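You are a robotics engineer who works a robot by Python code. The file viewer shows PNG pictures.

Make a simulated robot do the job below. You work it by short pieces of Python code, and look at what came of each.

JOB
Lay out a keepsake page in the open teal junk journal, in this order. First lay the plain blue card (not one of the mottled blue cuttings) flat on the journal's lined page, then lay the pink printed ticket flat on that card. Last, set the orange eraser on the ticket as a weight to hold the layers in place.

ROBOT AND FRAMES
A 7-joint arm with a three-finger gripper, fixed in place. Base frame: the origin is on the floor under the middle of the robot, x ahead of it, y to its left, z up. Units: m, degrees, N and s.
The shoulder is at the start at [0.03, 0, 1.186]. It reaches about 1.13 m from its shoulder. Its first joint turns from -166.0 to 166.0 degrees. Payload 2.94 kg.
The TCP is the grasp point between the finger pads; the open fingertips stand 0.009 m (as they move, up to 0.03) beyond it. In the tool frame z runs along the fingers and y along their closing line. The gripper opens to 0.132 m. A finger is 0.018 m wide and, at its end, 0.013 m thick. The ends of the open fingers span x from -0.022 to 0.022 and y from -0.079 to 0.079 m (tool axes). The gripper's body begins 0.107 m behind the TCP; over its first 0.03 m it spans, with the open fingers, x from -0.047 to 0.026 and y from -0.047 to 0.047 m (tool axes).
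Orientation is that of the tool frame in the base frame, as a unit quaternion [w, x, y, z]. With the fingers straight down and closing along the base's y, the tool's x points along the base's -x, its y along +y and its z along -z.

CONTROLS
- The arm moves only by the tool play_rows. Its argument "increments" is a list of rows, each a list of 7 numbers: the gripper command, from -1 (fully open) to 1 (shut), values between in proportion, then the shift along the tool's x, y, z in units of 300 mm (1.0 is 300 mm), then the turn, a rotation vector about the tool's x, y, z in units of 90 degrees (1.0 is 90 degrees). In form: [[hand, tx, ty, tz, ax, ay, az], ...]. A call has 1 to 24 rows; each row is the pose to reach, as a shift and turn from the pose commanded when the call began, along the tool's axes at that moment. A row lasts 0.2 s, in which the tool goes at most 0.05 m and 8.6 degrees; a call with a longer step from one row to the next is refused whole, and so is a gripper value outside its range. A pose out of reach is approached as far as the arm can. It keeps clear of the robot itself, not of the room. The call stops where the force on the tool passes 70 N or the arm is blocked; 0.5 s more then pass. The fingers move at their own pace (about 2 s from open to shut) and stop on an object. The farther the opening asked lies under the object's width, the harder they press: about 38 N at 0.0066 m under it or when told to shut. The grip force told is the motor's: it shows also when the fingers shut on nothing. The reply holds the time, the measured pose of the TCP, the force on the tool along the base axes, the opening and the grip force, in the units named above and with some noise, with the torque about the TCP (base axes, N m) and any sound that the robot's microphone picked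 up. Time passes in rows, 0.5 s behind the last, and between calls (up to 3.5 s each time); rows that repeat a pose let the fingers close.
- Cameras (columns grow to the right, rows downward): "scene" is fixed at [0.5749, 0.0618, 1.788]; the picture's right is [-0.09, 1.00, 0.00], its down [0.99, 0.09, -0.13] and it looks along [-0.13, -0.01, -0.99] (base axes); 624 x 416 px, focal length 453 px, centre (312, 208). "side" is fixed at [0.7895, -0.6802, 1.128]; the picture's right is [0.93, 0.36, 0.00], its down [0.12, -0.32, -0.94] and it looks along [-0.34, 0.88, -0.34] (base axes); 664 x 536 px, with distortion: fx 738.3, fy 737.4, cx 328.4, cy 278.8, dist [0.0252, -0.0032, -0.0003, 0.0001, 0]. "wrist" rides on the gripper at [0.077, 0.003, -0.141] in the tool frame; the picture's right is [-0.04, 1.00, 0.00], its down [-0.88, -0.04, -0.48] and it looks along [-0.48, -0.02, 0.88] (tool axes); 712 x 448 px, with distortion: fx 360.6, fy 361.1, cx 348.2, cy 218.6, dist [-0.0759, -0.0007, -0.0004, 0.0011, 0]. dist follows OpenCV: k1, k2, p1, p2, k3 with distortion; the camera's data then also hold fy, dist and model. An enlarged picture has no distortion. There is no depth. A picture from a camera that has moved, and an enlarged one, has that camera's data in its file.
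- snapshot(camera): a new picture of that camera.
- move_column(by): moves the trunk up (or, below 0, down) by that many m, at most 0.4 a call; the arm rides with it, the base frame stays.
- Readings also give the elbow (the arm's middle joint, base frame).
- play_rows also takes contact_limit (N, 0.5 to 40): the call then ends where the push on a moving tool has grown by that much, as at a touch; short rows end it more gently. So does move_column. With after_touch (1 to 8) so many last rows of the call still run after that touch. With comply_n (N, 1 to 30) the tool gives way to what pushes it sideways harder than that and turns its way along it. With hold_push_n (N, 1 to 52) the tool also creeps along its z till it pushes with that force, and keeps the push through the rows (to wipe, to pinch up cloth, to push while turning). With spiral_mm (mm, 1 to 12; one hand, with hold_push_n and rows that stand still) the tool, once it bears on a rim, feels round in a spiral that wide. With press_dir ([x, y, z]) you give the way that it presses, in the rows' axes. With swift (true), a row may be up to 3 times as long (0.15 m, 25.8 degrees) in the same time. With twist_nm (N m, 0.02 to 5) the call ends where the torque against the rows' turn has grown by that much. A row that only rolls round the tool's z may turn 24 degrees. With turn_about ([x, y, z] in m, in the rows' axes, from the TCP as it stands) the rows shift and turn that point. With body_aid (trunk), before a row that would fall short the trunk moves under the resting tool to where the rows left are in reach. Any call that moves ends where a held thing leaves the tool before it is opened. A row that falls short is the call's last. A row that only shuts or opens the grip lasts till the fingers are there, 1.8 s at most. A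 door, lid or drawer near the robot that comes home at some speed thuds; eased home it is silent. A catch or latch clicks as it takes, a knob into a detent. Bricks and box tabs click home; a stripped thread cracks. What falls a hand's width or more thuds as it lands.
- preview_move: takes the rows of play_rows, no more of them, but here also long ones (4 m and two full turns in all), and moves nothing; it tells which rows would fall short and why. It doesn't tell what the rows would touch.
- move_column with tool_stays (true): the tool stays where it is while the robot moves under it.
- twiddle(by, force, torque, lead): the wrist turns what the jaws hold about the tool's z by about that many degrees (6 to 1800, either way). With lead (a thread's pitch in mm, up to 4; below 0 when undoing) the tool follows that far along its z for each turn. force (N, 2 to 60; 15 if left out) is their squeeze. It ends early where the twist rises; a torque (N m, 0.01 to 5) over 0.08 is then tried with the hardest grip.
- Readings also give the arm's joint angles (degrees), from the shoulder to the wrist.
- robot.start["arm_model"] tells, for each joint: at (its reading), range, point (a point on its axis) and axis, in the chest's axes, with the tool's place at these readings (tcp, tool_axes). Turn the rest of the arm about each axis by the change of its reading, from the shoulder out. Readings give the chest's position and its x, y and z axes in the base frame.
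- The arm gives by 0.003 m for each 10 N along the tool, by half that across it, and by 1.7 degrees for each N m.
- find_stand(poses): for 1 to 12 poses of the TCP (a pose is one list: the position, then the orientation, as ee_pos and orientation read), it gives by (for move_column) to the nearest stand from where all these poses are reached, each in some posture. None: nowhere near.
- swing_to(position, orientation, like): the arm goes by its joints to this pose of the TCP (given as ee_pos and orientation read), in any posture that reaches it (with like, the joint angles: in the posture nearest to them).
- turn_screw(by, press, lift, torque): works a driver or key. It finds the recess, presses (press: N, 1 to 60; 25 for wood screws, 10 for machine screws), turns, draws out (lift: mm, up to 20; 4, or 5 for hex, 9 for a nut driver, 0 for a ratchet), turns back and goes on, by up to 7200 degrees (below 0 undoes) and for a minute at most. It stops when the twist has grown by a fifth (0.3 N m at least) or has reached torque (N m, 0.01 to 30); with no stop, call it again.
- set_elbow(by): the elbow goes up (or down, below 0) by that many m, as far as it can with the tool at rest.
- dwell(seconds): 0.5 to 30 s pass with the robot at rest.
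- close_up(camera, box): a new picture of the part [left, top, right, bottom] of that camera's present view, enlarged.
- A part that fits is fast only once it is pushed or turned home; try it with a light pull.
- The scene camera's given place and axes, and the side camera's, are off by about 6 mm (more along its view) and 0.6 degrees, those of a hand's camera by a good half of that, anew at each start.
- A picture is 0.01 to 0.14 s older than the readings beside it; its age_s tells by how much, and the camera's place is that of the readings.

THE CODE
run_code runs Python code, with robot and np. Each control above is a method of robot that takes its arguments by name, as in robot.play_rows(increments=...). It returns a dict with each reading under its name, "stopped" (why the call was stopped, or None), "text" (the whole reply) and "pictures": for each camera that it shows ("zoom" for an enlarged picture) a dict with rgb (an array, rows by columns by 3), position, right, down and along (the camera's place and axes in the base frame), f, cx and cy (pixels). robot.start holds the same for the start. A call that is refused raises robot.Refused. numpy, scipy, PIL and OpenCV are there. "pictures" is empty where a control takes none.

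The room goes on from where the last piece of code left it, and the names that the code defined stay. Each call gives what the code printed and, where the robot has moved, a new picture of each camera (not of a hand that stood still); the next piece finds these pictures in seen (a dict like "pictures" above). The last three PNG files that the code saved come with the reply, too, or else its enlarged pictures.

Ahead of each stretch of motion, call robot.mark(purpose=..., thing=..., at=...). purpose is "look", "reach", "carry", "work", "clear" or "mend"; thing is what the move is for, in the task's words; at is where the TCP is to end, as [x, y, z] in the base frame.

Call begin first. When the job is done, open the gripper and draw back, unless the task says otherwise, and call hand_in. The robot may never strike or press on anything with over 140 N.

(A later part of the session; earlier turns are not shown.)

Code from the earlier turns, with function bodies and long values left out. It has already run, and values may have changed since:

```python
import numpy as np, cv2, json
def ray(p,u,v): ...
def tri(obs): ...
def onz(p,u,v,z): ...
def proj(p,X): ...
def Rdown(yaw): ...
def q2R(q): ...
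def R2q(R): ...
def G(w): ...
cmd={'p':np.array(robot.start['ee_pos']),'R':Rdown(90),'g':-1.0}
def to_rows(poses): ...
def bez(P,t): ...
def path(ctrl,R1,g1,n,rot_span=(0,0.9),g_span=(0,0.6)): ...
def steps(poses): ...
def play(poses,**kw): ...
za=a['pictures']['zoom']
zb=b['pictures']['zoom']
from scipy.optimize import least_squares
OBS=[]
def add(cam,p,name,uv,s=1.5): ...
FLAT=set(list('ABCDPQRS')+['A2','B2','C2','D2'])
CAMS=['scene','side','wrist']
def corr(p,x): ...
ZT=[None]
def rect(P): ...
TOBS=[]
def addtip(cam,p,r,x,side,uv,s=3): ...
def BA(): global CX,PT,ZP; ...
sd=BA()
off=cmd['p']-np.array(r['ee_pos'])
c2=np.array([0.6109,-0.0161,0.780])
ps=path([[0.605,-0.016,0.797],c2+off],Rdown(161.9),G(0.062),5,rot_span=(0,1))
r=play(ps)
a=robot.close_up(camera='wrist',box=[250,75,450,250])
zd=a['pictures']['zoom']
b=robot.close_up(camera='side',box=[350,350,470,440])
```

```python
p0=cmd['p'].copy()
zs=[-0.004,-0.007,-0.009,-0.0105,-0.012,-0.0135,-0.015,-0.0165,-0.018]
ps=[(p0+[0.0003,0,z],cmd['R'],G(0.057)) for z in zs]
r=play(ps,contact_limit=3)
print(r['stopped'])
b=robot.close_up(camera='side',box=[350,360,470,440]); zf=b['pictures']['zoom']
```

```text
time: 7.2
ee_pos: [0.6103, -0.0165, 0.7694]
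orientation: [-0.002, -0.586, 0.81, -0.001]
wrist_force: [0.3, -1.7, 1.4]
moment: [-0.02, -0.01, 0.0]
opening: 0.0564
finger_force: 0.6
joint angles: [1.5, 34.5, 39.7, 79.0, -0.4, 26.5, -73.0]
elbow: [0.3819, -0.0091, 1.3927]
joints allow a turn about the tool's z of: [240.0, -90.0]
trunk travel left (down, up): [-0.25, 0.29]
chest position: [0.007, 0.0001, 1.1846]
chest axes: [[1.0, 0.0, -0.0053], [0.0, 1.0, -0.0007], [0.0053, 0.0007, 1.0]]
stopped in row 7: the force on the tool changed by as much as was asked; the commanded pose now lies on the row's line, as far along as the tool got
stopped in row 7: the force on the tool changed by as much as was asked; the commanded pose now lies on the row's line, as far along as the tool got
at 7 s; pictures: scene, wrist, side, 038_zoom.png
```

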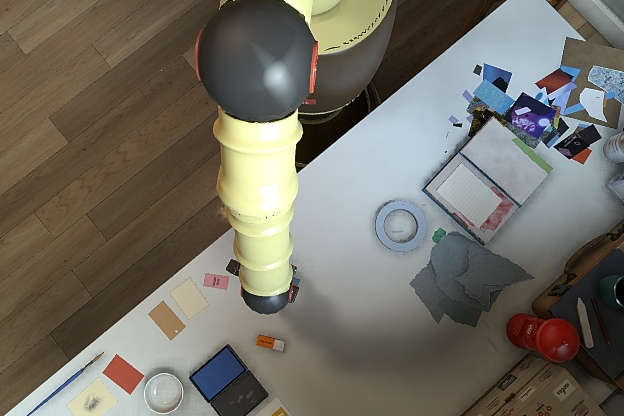

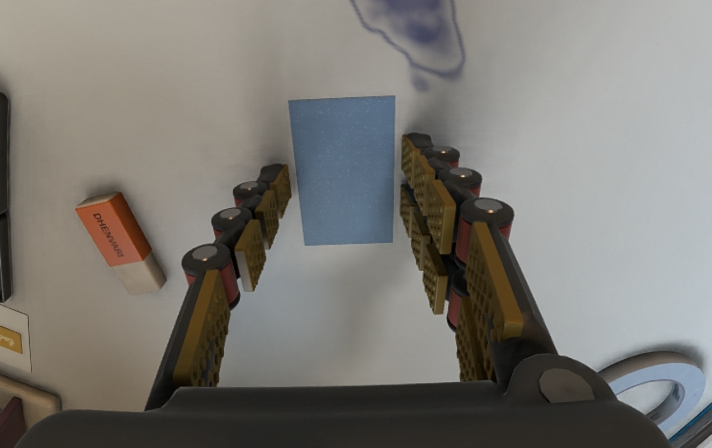

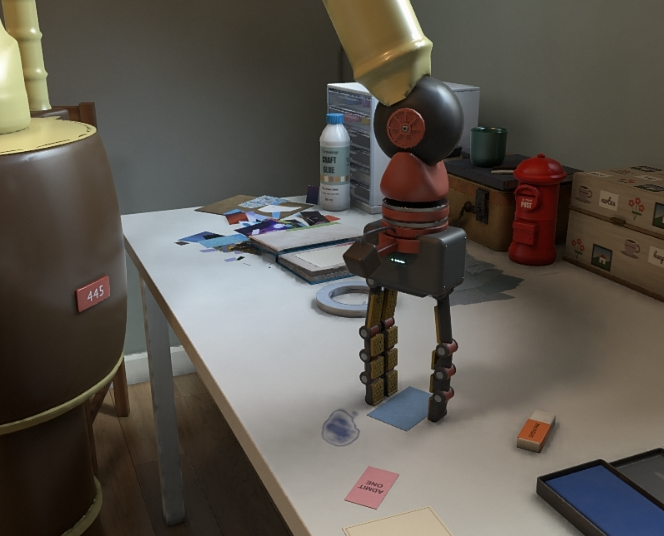

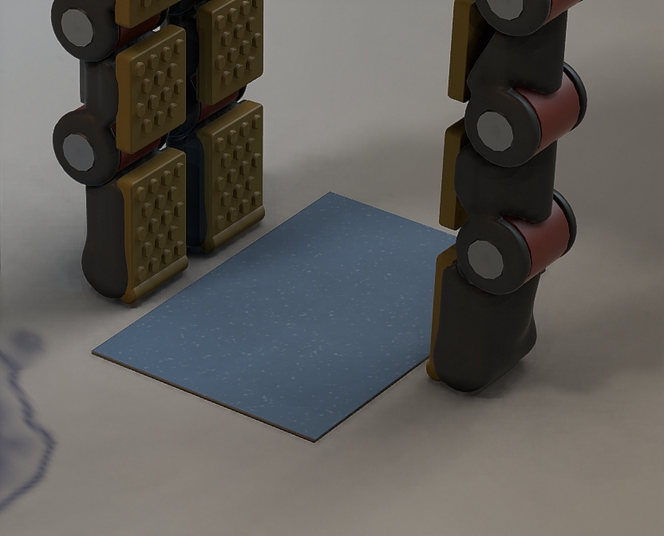

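```python
cmd['p']=np.array([p0[0]+0.0003,p0[1],r['ee_pos'][2]+ (p0[2]-0.7795)]); print(cmd['p'])
pz=cmd['p']+[0,0,-0.0008]
ps=[(pz,cmd['R'],G(0.057)),(pz,cmd['R'],G(0.046)),(pz,cmd['R'],G(0.046)),(pz,cmd['R'],G(0.046))]
r=play(ps)
b=robot.close_up(camera='side',box=[350,360,470,440]); zf=b['pictures']['zoom']
a=robot.close_up(camera='wrist',box=[250,85,450,260])
```

```text
[ 0.6132 -0.0158  0.7689]
time: 8.4
ee_pos: [0.6123, -0.0143, 0.7699]
orientation: [-0.003, -0.587, 0.81, -0.001]
wrist_force: [-1.2, -2.2, 5.9]
mean force: [-0.58, -0.96, 5.63]
moment: [-0.02, 0.01, 0.0]
opening: 0.0466
finger_force: 1.1
joint angles: [1.4, 34.7, 39.6, 78.8, -0.4, 26.9, -73.0]
elbow: [0.3813, -0.0093, 1.3911]
joints allow a turn about the tool's z of: [240.0, -90.0]
trunk travel left (down, up): [-0.25, 0.29]
chest position: [0.0072, 0.0004, 1.185]
chest axes: [[1.0, 0.0, -0.0049], [0.0, 1.0, -0.0007], [0.0049, 0.0007, 1.0]]
at 8 s; pictures: scene, wrist, side, 041_zoom.png, 042_zoom.png
```

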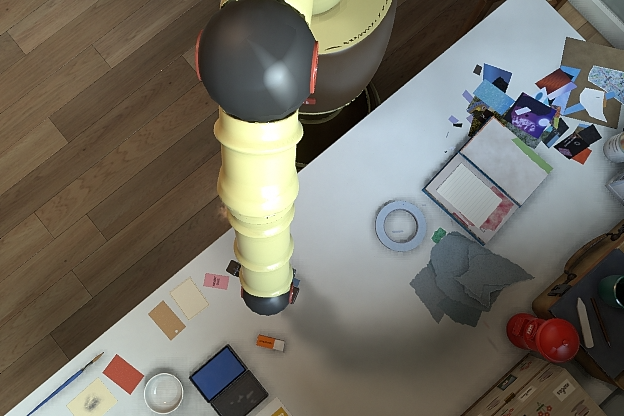

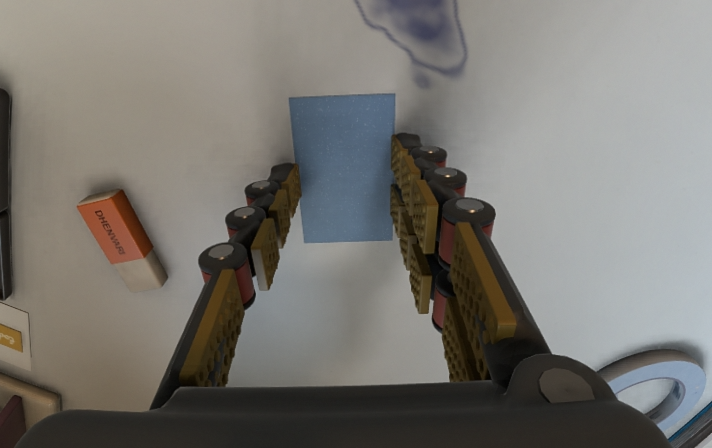

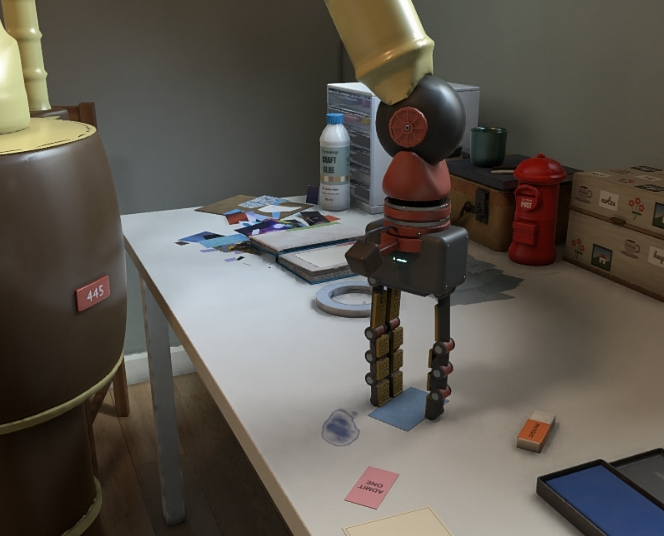

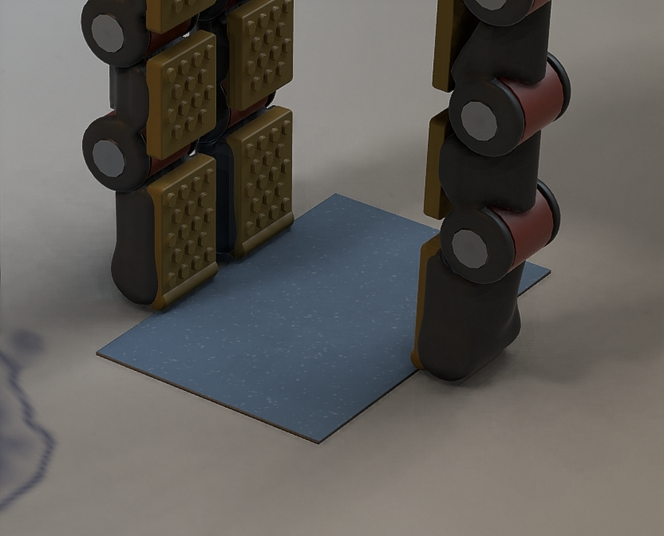

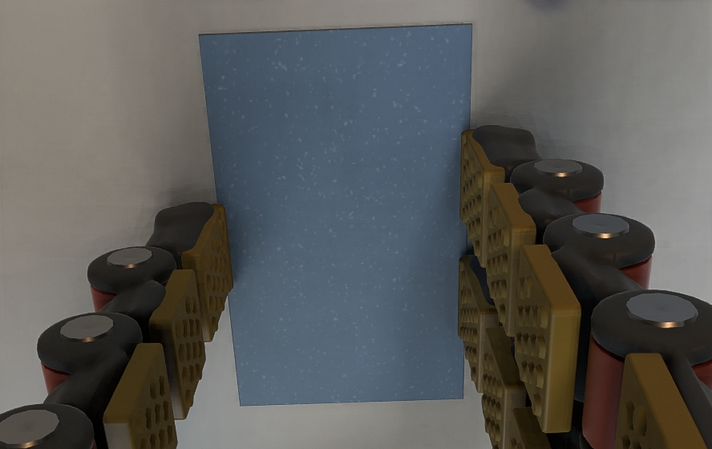

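```python
b=robot.close_up(camera='side',box=[362,380,412,420])
b=robot.close_up(camera='side',box=[410,390,460,430])
a=robot.close_up(camera='wrist',box=[260,120,430,230])
```

```text
at 8 s; pictures: 044_zoom.png, 045_zoom.png, 046_zoom.png
```

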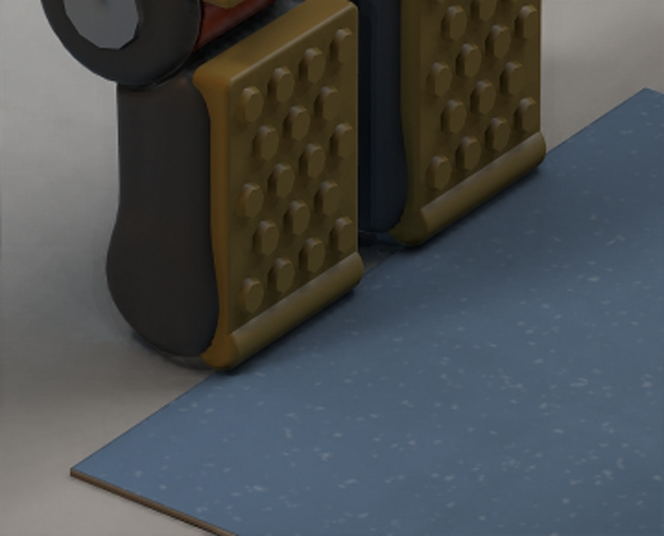

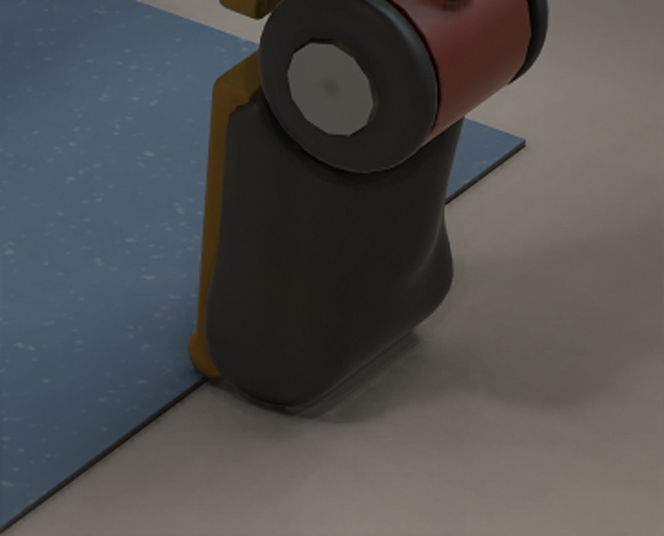

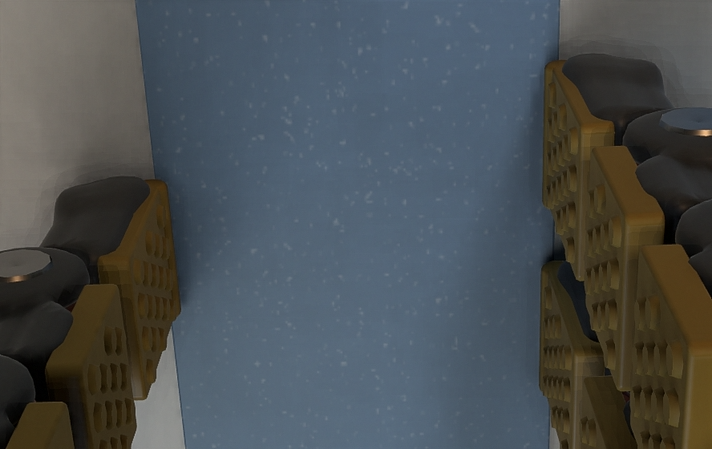

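```python
robot.mark(purpose='mend',thing='plain blue card',at=[0.611,-0.016,0.769])
pz=cmd['p'].copy(); R0=cmd['R']
up=pz+[0.0003,0,0.0035]; dn=pz+[0.0003,0,-0.0006]
ps=[(up,R0,G(0.046)),(up,R0,G(0.057)),(up,R0,G(0.057)),(dn+[0,0,0.0015],R0,G(0.057)),(dn,R0,G(0.057)),(dn,R0,G(0.057))]
r=play(ps)
b=robot.close_up(camera='side',box=[362,380,412,420])
b=robot.close_up(camera='side',box=[410,390,460,430])
a=robot.close_up(camera='wrist',box=[260,120,430,230])
```

```text
time: 10.1
ee_pos: [0.6126, -0.0162, 0.7694]
orientation: [-0.003, -0.587, 0.81, -0.001]
wrist_force: [-0.4, 1.1, 2.9]
moment: [0.02, -0.03, 0.02]
opening: 0.057
finger_force: 0.2
joint angles: [1.5, 34.7, 39.6, 78.8, -0.3, 26.8, -73.1]
elbow: [0.3813, -0.0093, 1.3911]
joints allow a turn about the tool's z of: [240.0, -90.0]
trunk travel left (down, up): [-0.25, 0.29]
chest position: [0.0074, 0.0007, 1.185]
chest axes: [[1.0, 0.0, -0.0051], [0.0, 1.0, -0.0009], [0.0051, 0.0009, 1.0]]
at 10 s; pictures: scene, wrist, side, 048_zoom.png, 049_zoom.png, 050_zoom.png
```

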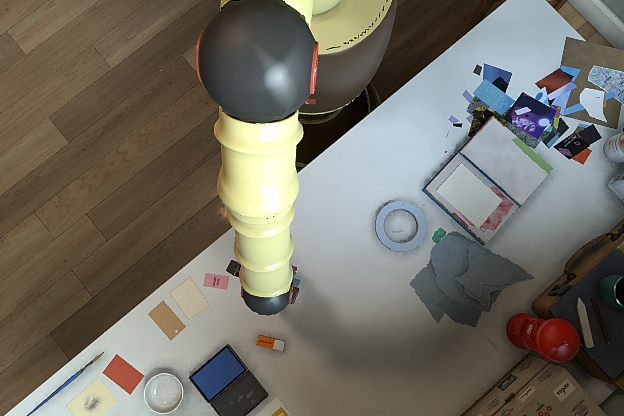

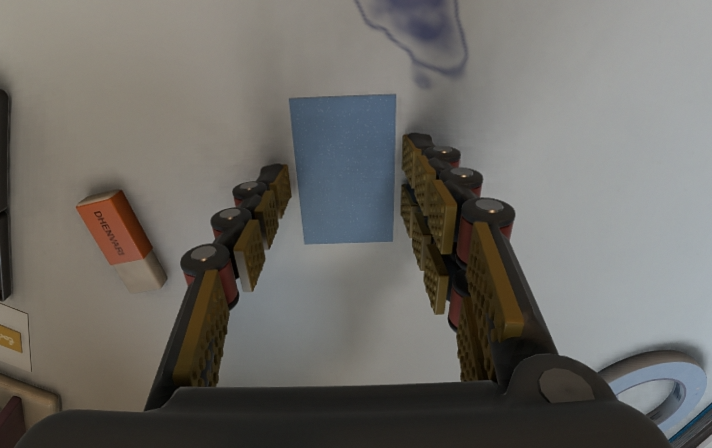

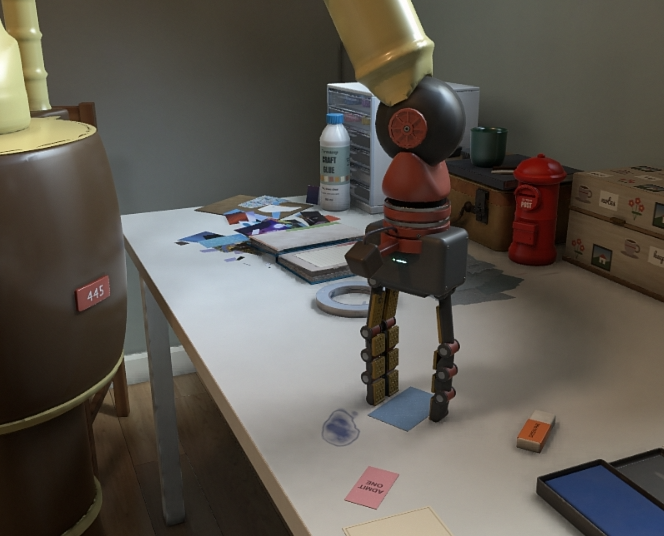

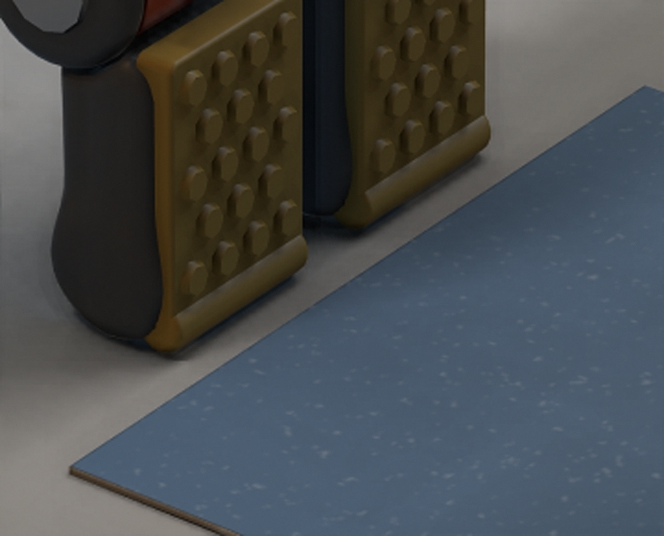

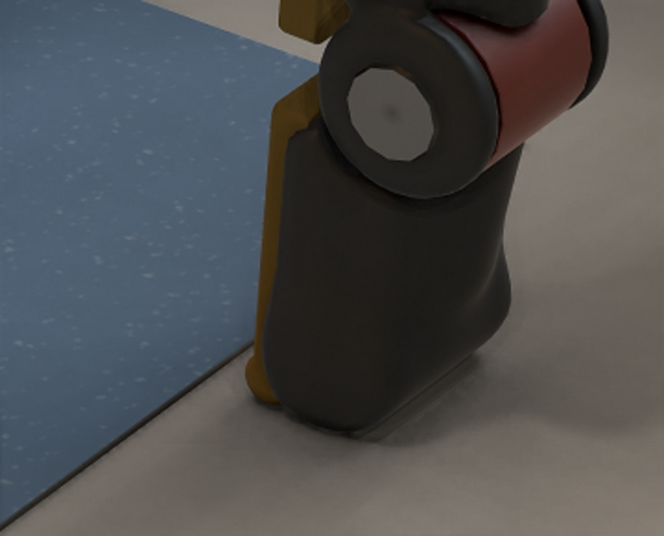

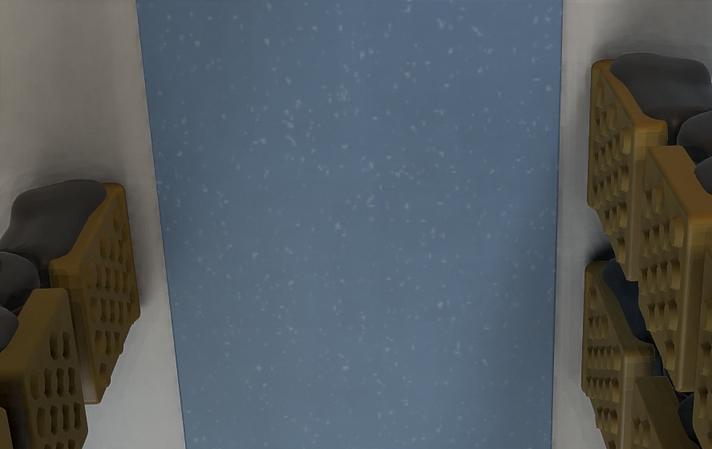

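```python
robot.mark(purpose='reach',thing='plain blue card',at=[0.612,-0.016,0.769])
dn=cmd['p']+[0,0,-0.0006]
ps=[(dn,R0,G(0.0488))]*4
r=play(ps)
b=robot.close_up(camera='side',box=[362,380,412,420])
b=robot.close_up(camera='side',box=[410,390,460,430])
a=robot.close_up(camera='wrist',box=[260,120,430,230])
```

```text
time: 12.1
ee_pos: [0.6115, -0.0141, 0.7699]
orientation: [-0.003, -0.587, 0.81, 0.0]
wrist_force: [-0.5, -1.3, 7.3]
mean force: [-0.76, -0.95, 7.21]
moment: [0.03, 0.07, 0.01]
opening: 0.0473
finger_force: 0.2
joint angles: [1.4, 34.8, 39.5, 78.6, -0.3, 27.0, -73.0]
elbow: [0.3845, -0.008, 1.3904]
joints allow a turn about the tool's z of: [240.0, -90.0]
trunk travel left (down, up): [-0.25, 0.29]
chest position: [0.007, 0.0004, 1.185]
chest axes: [[1.0, 0.0, -0.0047], [0.0, 1.0, -0.0007], [0.0047, 0.0007, 1.0]]
at 12 s; pictures: scene, wrist, side, 053_zoom.png, 054_zoom.png, 055_zoom.png
```

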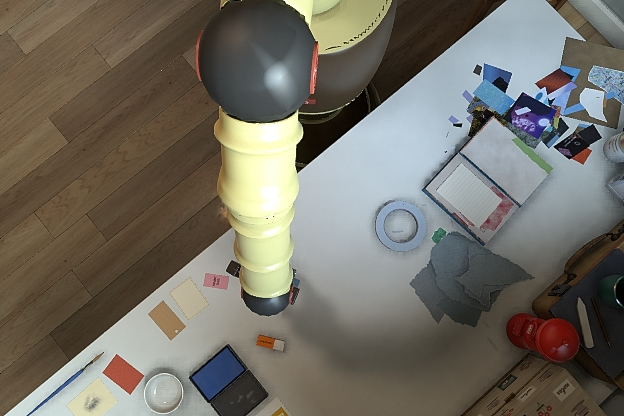

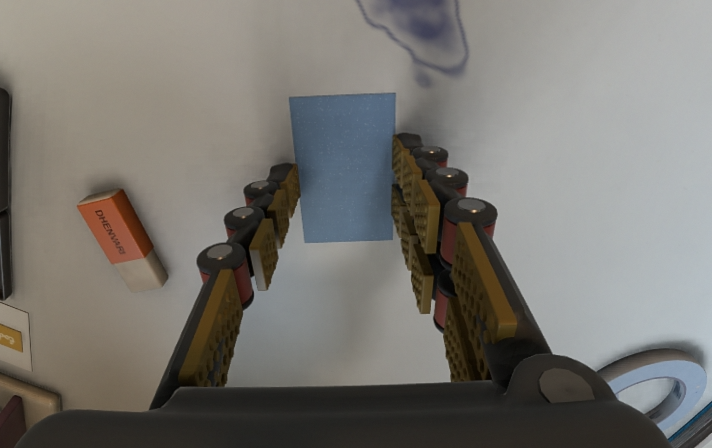

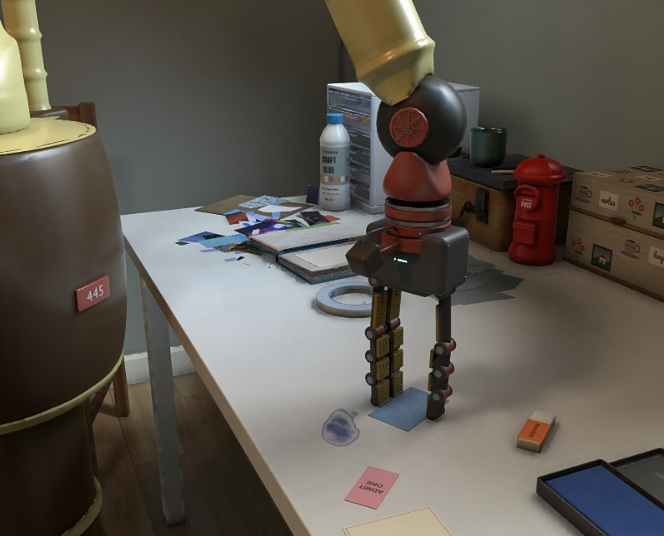

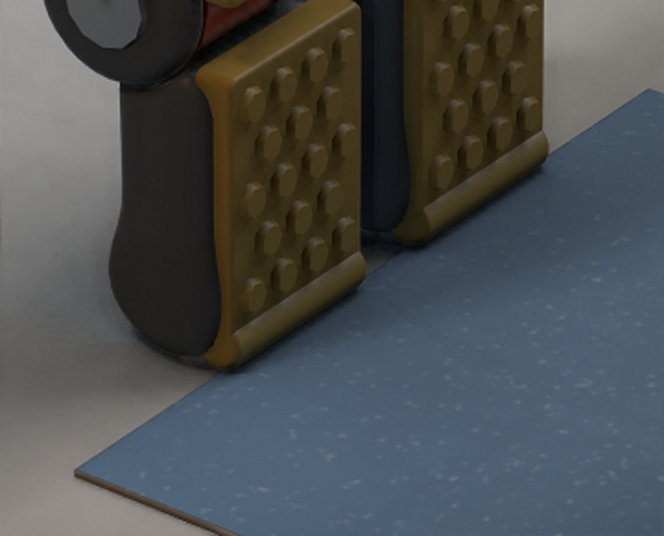

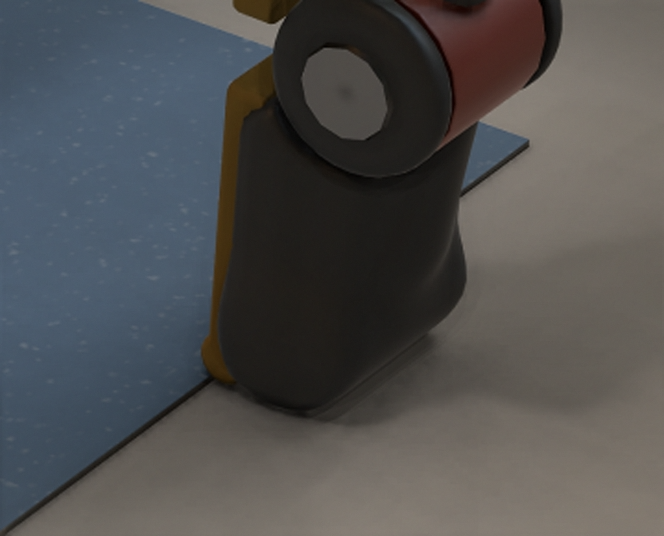

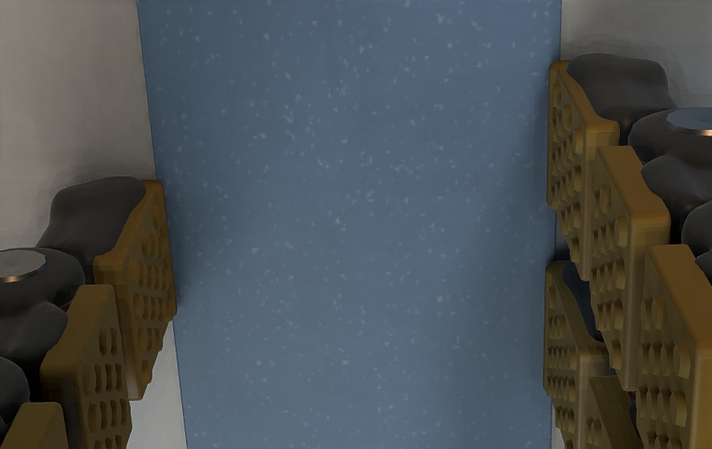

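```python
dn=cmd['p'].copy()
ps=[(dn,R0,G(0.0440))]*2
r=play(ps)
b=robot.close_up(camera='side',box=[362,380,412,420])
b=robot.close_up(camera='side',box=[410,390,460,430])
a=robot.close_up(camera='wrist',box=[260,120,430,230])
```

```text
time: 13.9
ee_pos: [0.613, -0.015, 0.7694]
orientation: [-0.003, -0.587, 0.81, 0.0]
wrist_force: [0.1, -0.8, 8.9]
mean force: [0.03, -0.26, 8.47]
moment: [0.02, 0.07, 0.01]
opening: 0.0423
finger_force: 0.9
joint angles: [1.4, 34.9, 39.4, 78.5, -0.2, 27.2, -73.1]
elbow: [0.3845, -0.008, 1.3904]
joints allow a turn about the tool's z of: [240.0, -90.0]
trunk travel left (down, up): [-0.25, 0.29]
chest position: [0.0053, 0.0012, 1.1852]
chest axes: [[1.0, -0.0001, -0.0044], [0.0001, 1.0, -0.0007], [0.0044, 0.0007, 1.0]]
at 14 s; pictures: scene, wrist, side, 058_zoom.png, 059_zoom.png, 060_zoom.png
```

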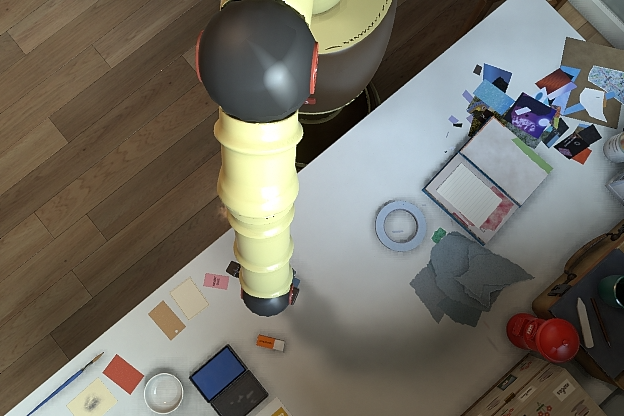

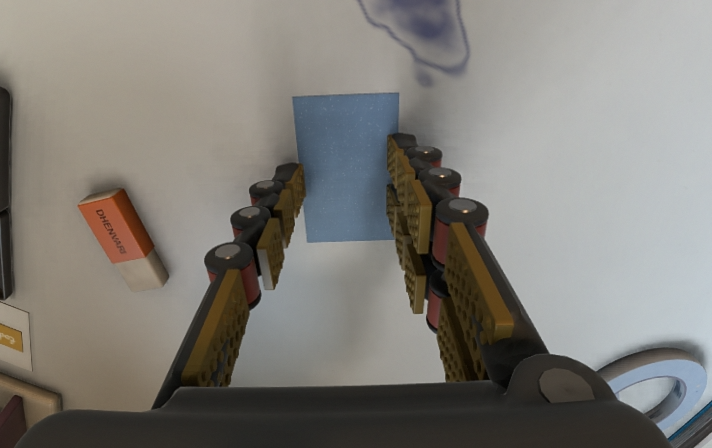

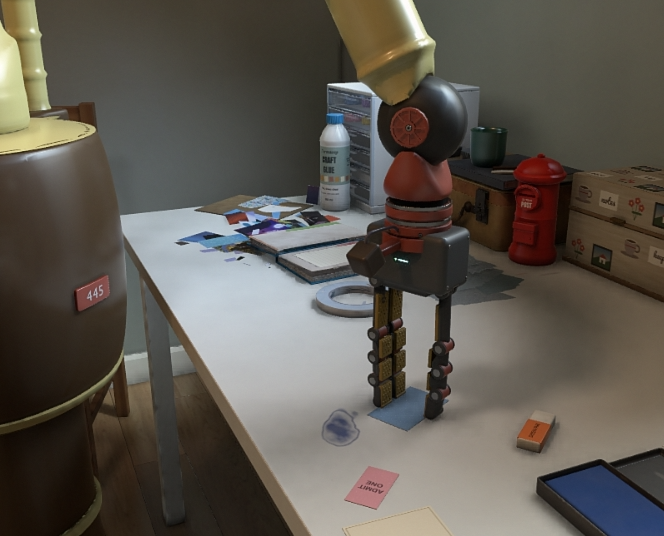

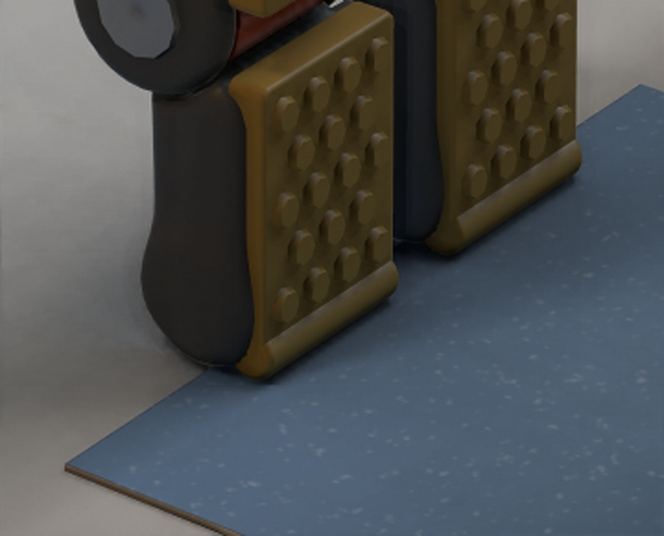

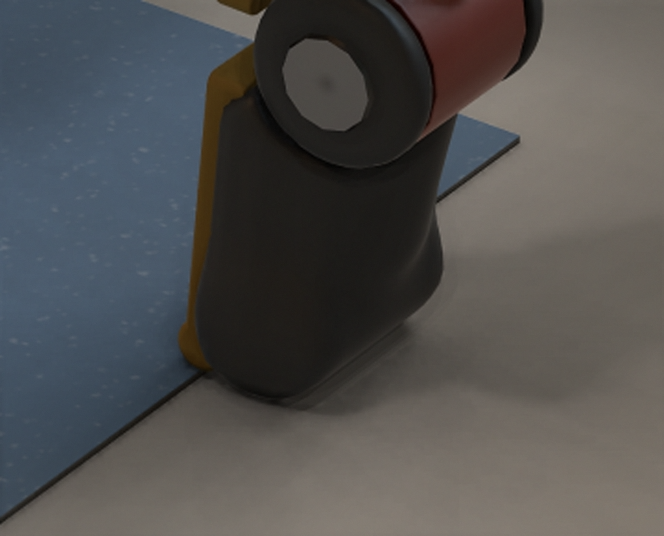

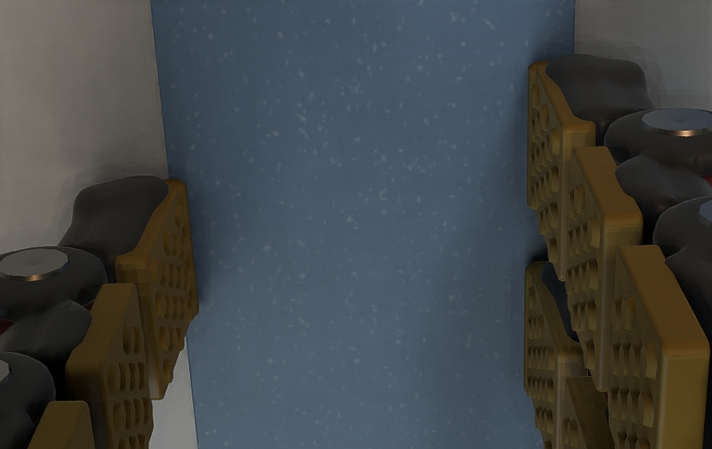

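```python
ZT[0]=0.7400
for k,uv in {'A2':(468,46),'B2':(462,405),'C2':(248,412),'D2':(209,57)}.items(): add('wrist',zd,k,uv)
sd=BA()
sc0=robot.start['pictures']['scene']
def edge_pts(p,cam,u_list,vfun,half=12):
    out=[]
    g=p['rgb'].astype(float)
    for u in u_list:
        v0=int(vfun(u)); col=g[v0-half:v0+half,u,2]
        d=np.diff(col); i=np.argmax(d); 
        w=np.clip(d[max(i-2,0):i+3],0,None); idx=np.arange(max(i-2,0),max(i-2,0)+len(w))
        v=v0-half+(w@idx)/w.sum()+0.5
        out.append(onz(corr(p,CX[cam]),u,v,ZP-0.0008))
    return np.array(out)
E=edge_pts(sc0,'scene',list(range(40,230,10))+list(range(400,500,10)),lambda u:416-(u-5)*416/503,8)
c=E.mean(0); U,S,Vt=np.linalg.svd(E[:,:2]-c[:2]); t=Vt[0]*np.sign(Vt[0][1]); n_in=np.array([t[1],-t[0]])
print(c,np.degrees(np.arctan2(t[1],t[0])),n_in,n_in@c[:2],((E[:,:2]-c[:2])@n_in*1000).round(1))
a=robot.close_up(camera='side',box=[220,390,330,490]); zg=a['pictures']['zoom']
b=robot.close_up(camera='scene',box=[160,220,240,290]); zh=b['pictures']['zoom']
```

```text
cost 20.526291124886725 167 z 0.7395762485065154 0.0008524985988202164 tip [0.0292 0.0004] [0.001  0.0003]
scene [-1.8906 -0.2837  2.4788] [ 0.1047 -0.2303  0.4049]
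side [-3.2808 -2.5898 -5.5347] [ 0.1281 -0.2755  0.388 ]
wrist [1.8694 6.1038 1.7429] [-0.3921  0.0394 -0.2798]
[ 0.4647 -0.1121  0.7388] 135.01812053156203 [0.7069 0.7073] 0.24917254134757383 [ 0.1  0.1 -0.   0.2  0.1  0.  -0.1 -0.3  0.1  0.1 -0.1 -0.1 -0.2 -0.
  0.  -0.1  0.1  0.  -0.  -0.  -0.1  0.4 -0.   0.1 -0.1  0.1 -0.  -0.2
 -0.1]
at 14 s; pictures: 062_zoom.png, 063_zoom.png
```

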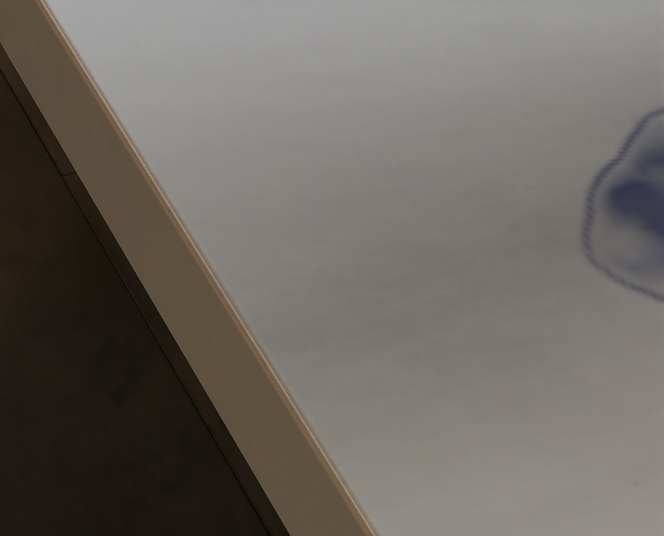

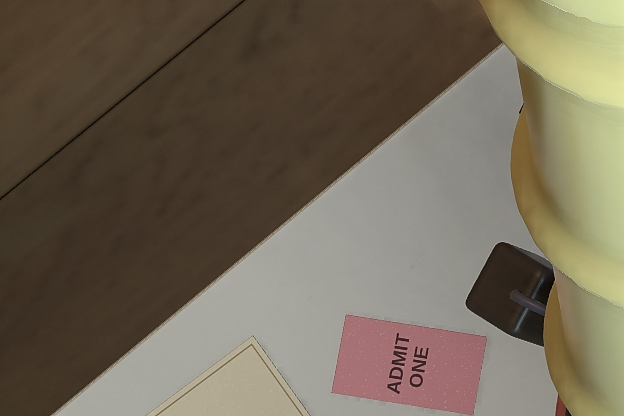

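```python
print(cmd['p'])
n3=np.array([0.7071,0.7071,0]); t3=np.array([-0.7071,0.7071,0]); EDGE=0.2487
R0=cmd['R']; p0=cmd['p'].copy()
tgt=p0+R0@np.array([-0.008,0.0016,0]); tgt[2]=0.7682
# preview of the later poses
endc=np.array([0.612,-0.015,0.768]); endc=endc-n3*(endc@n3-EDGE-0.006)
print(endc, robot.preview_move(increments=to_rows([(endc,Rdown(135),0),(endc-0.03*n3-[0,0,0.005],Rdown(135),0),(endc+[0,0,0.08],Rdown(135),0)]))['text'])
robot.mark(purpose='mend',thing='plain blue card',at=[float(x) for x in tgt])
up=p0+[0,0,0.0055]; up2=np.array([tgt[0],tgt[1],up[2]])
ps=[(up,R0,G(0.044)),((up+up2)/2,R0,G(0.022)),(up2,R0,G(0.022)),(up2,R0,G(0.022)),(tgt+[0,0,0.002],R0,G(0.022)),(tgt,R0,G(0.022)),(tgt,R0,G(0.022))]
r=play(ps)
b=robot.close_up(camera='side',box=[350,360,470,440])
a=robot.close_up(camera='wrist',box=[250,65,450,260]); zi=a['pictures']['zoom']
```

```text
[ 0.6135 -0.0158  0.7669]
[ 0.4936 -0.1334  0.768 ] every row is in reach
time: 15.5
ee_pos: [0.6127, -0.0071, 0.7688]
orientation: [-0.001, -0.587, 0.81, 0.001]
wrist_force: [-2.0, 1.3, 5.4]
moment: [0.05, 0.05, 0.01]
opening: 0.0224
finger_force: 0.1
joint angles: [0.8, 34.7, 39.6, 78.7, -0.1, 26.9, -72.6]
elbow: [0.3841, -0.0063, 1.3894]
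joints allow a turn about the tool's z of: [240.0, -100.0]
trunk travel left (down, up): [-0.25, 0.29]
chest position: [0.0057, 0.0014, 1.1852]
chest axes: [[1.0, 0.0, -0.0047], [-0.0001, 1.0, -0.001], [0.0047, 0.001, 1.0]]
at 16 s; pictures: scene, wrist, side, 066_zoom.png, 067_zoom.png
```

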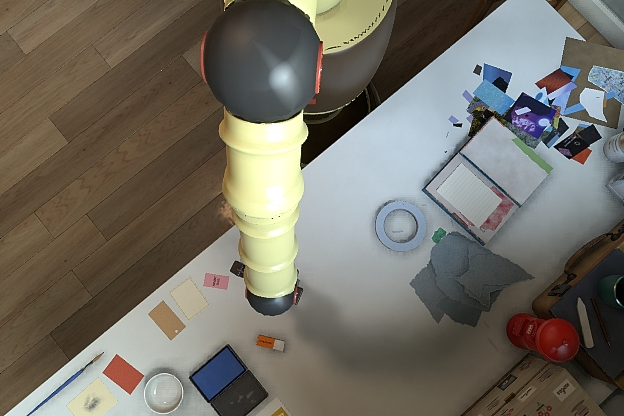

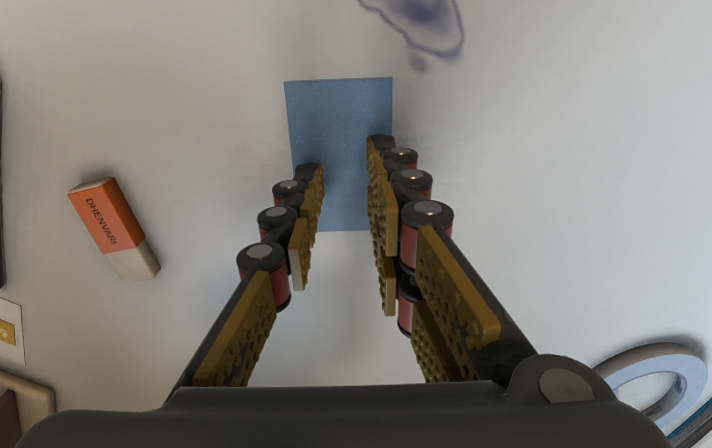

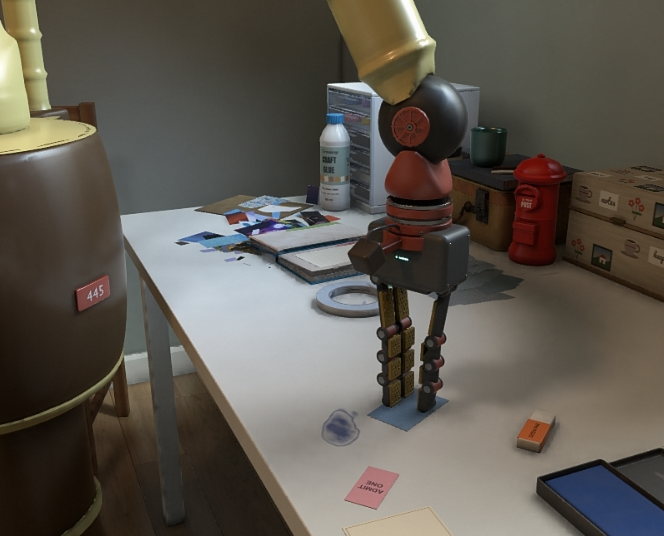

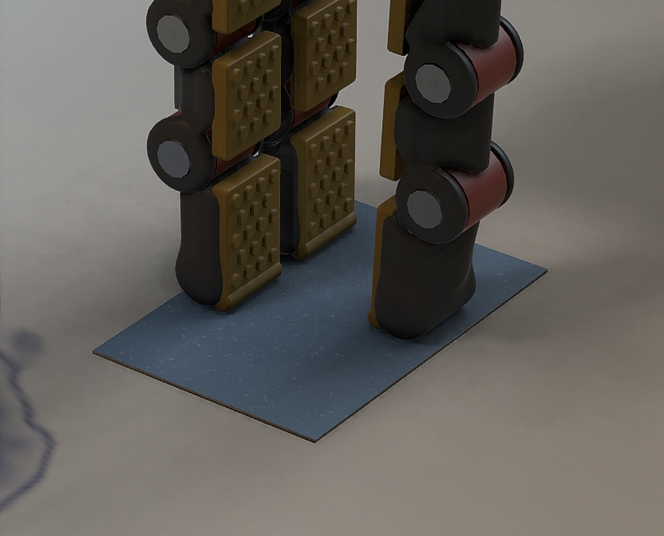

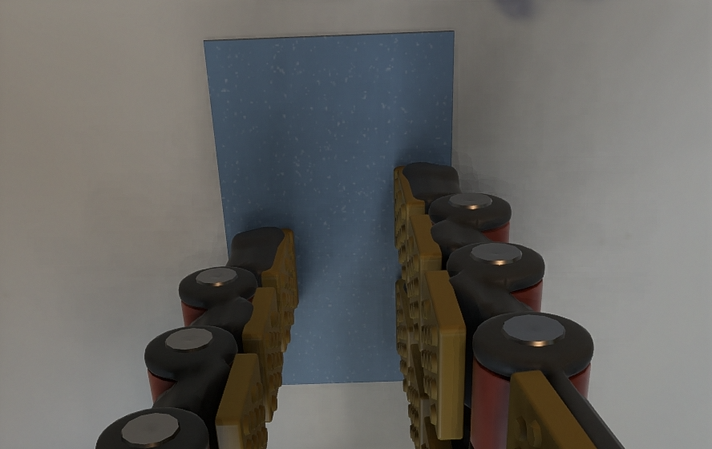

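```python
p0=cmd['p'].copy()
# TCP is 8 mm inward of the card's middle; stop with middle 22 mm inside the edge
e=p0-n3*(p0@n3-0.002-(EDGE+0.022+0.008)); print(e)
robot.mark(purpose='work',thing='plain blue card',at=[float(x) for x in e])
ps=path([e],Rdown(135),G(0.022),12,rot_span=(0,0.9))
print(steps(ps))
r=play(ps,hold_push_n=4)
a=robot.close_up(camera='wrist',box=[230,45,470,260]); zj=a['pictures']['zoom']
```

```text
[ 0.5096 -0.1126  0.7682]
(np.float64(0.01716695308861547), np.float64(3.459362139917699))
time: 18.4
ee_pos: [0.5067, -0.1135, 0.7688]
orientation: [0.002, -0.384, 0.923, 0.002]
wrist_force: [1.0, 1.5, 2.7]
moment: [-0.01, -0.07, 0.04]
opening: 0.0224
finger_force: 0.1
joint angles: [13.6, 25.2, 45.9, 91.3, 1.2, 17.3, -59.9]
elbow: [0.3427, -0.0774, 1.4225]
joints allow a turn about the tool's z of: [230.0, -110.0]
trunk travel left (down, up): [-0.25, 0.29]
chest position: [0.0062, 0.0006, 1.1857]
chest axes: [[1.0, 0.0, -0.0046], [0.0, 1.0, -0.0001], [0.0046, 0.0001, 1.0]]
at 18 s; pictures: scene, wrist, side, 070_zoom.png
```

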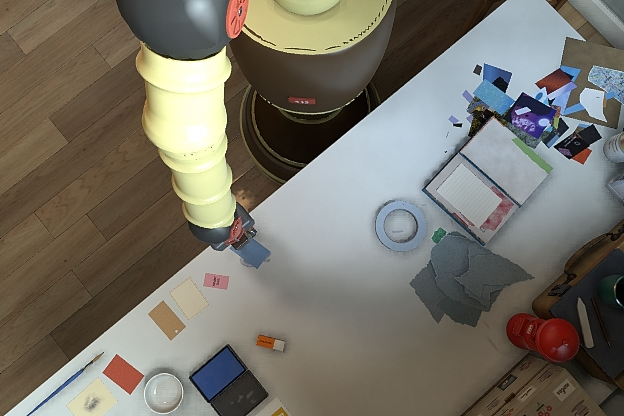

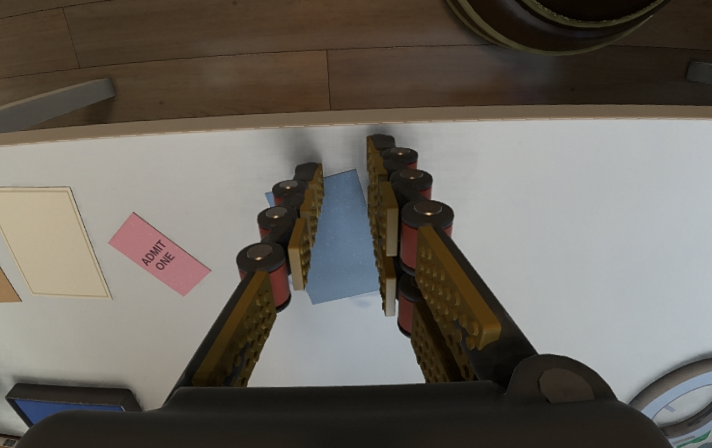

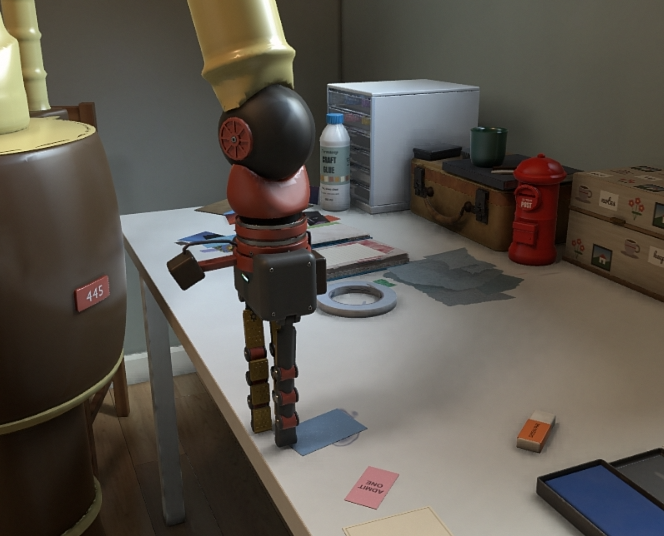

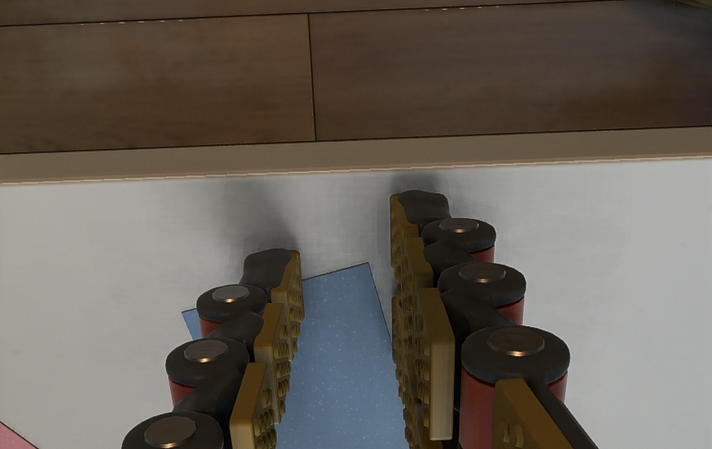

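```python
w3=seen['wrist']
a=robot.close_up(camera='wrist',box=[240,110,440,320]); zk=a['pictures']['zoom']
b=robot.close_up(camera='side',box=[235,385,375,475]); zl=b['pictures']['zoom']
c=robot.close_up(camera='scene',box=[215,215,295,280]); zm=c['pictures']['zoom']
```

```text
at 18 s; pictures: 072_zoom.png, 073_zoom.png, 074_zoom.png
```

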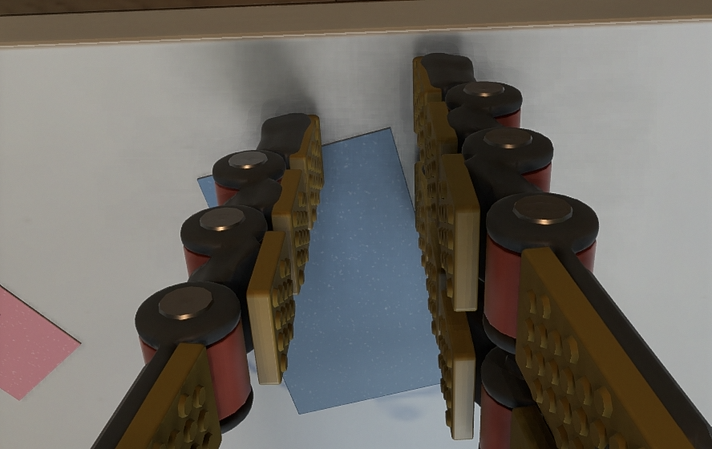

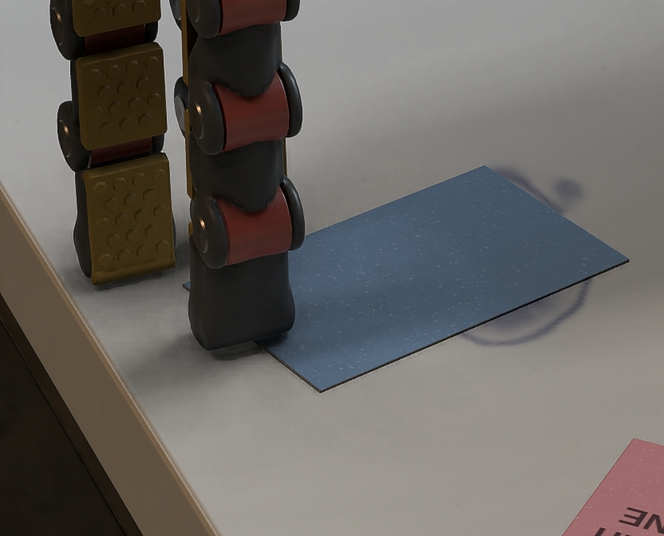

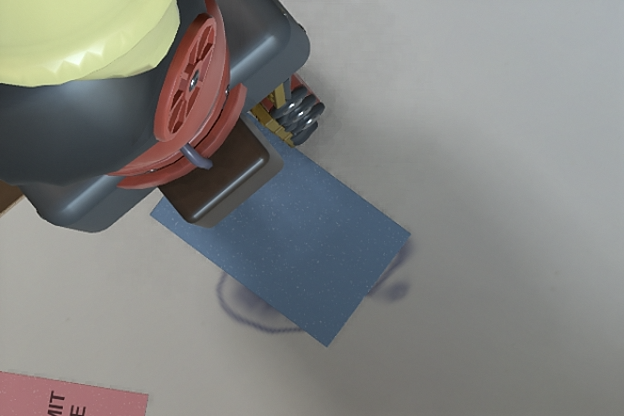

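```python
for k,uv in {'A3':(391,127),'C3':(300,414),'D3':(197,178)}.items(): add('wrist',zk,k,uv)
for k,uv in {'A3':(182,286),'B3':(485,166),'C3':(629,260),'D3':(322,391)}.items(): add('side',zl,k,uv)
for k,uv in {'B3':(411,234),'C3':(328,347),'D3':(150,214)}.items(): add('scene',zm,k,uv)
for k,uv in {'P':(134,212),'Q':(211,271),'R':(184,296),'S':(108,242)}.items(): add('wrist',w3,k,uv,1)
FLAT|={'A3','B3','C3','D3'}
sd=BA()
c3=rect([PT[k] for k in ('A3','B3','C3','D3')]); print(c3, c3[0]@n3-EDGE)
print(rect([PT[k] for k in 'PQRS']))
# table edge in the wrist view: white/wood boundary
for u,v in [(5,46),(350,33),(700,22)]:
    X=onz(corr(zk,CX['wrist']),u,v,ZP-0.0008); print(X,X@n3)
print(cmd['p'], r['ee_pos'])
```

```text
cost 28.309892539779085 199 z 0.739215839547889 0.0008432202337893555 tip [0.0291 0.0005] [0.001  0.0003]
scene [-1.5682 -0.509  -1.4317] [ 0.1224 -0.2295  0.4159]
side [ -4.1458  -4.2374 -10.2056] [ 0.0546 -0.2298  0.4391]
wrist [2.1714 6.3853 1.6491] [-0.351  -0.0307 -0.328 ]
(array([ 0.5419, -0.0916,  0.7392]), np.float64(0.08079232666061921), np.float64(0.05011493739077447), np.float64(58.672404963539314), np.float64(-31.150960964172633)) 0.06969407928712193
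(array([ 0.6192, -0.1607,  0.7392]), np.float64(0.055339210281257475), np.float64(0.029949105303338157), np.float64(85.8592843129385), np.float64(-3.9936517096208894))
[ 0.5455 -0.1916  0.7384] 0.2502610262028817
[ 0.4892 -0.1355  0.7384] 0.25009053505368073
[ 0.4334 -0.0793  0.7384] 0.25041404980937454
[ 0.5096 -0.1126  0.7682] [0.5067, -0.1135, 0.7688]
at 18 s; pictures: none, as the robot has not moved
```

```python
off=np.array([0.002,0.0005,0])
cC=c3[0].copy(); Rc=Rdown(148.7)
tgt=cC+Rc@np.array([-0.013,0,0])+off; tgt[2]=0.7688
robot.mark(purpose='mend',thing='plain blue card',at=[float(x) for x in tgt-off])
p0=cmd['p'].copy()
ps=path([p0+[0,0,0.012],tgt+[0,0,0.014],tgt+[0,0,0.001]],Rc,G(0.020),6,rot_span=(0.1,0.9))
ps+=[(tgt,Rc,G(0.020))]
print(steps(ps)); print([p[0] for p in ps])
r=play(ps)
```

```text
(np.float64(0.013756164974509665), np.float64(3.964120370370359))
[array([ 0.511 , -0.1115,  0.7718]), array([ 0.5194, -0.1048,  0.7766]), array([ 0.53  , -0.0964,  0.7784]), array([ 0.5408, -0.0878,  0.7777]), array([ 0.5493, -0.081 ,  0.7734]), array([ 0.5506, -0.08  ,  0.7698]), array([ 0.5506, -0.08  ,  0.7688])]
time: 21.1
ee_pos: [0.5494, -0.08, 0.77]
orientation: [0.0, -0.49, 0.871, 0.0]
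wrist_force: [-0.5, -0.1, 1.5]
moment: [0.0, 0.01, 0.01]
opening: 0.0202
finger_force: 0.0
joint angles: [8.9, 28.6, 43.6, 86.8, -0.1, 20.7, -67.6]
elbow: [0.3597, -0.0487, 1.4093]
joints allow a turn about the tool's z of: [240.0, -100.0]
trunk travel left (down, up): [-0.25, 0.29]
chest position: [0.0066, 0.0006, 1.1858]
chest axes: [[1.0, 0.0, -0.0049], [0.0, 1.0, -0.0001], [0.0049, 0.0001, 1.0]]
at 21 s; pictures: scene, wrist, side
```

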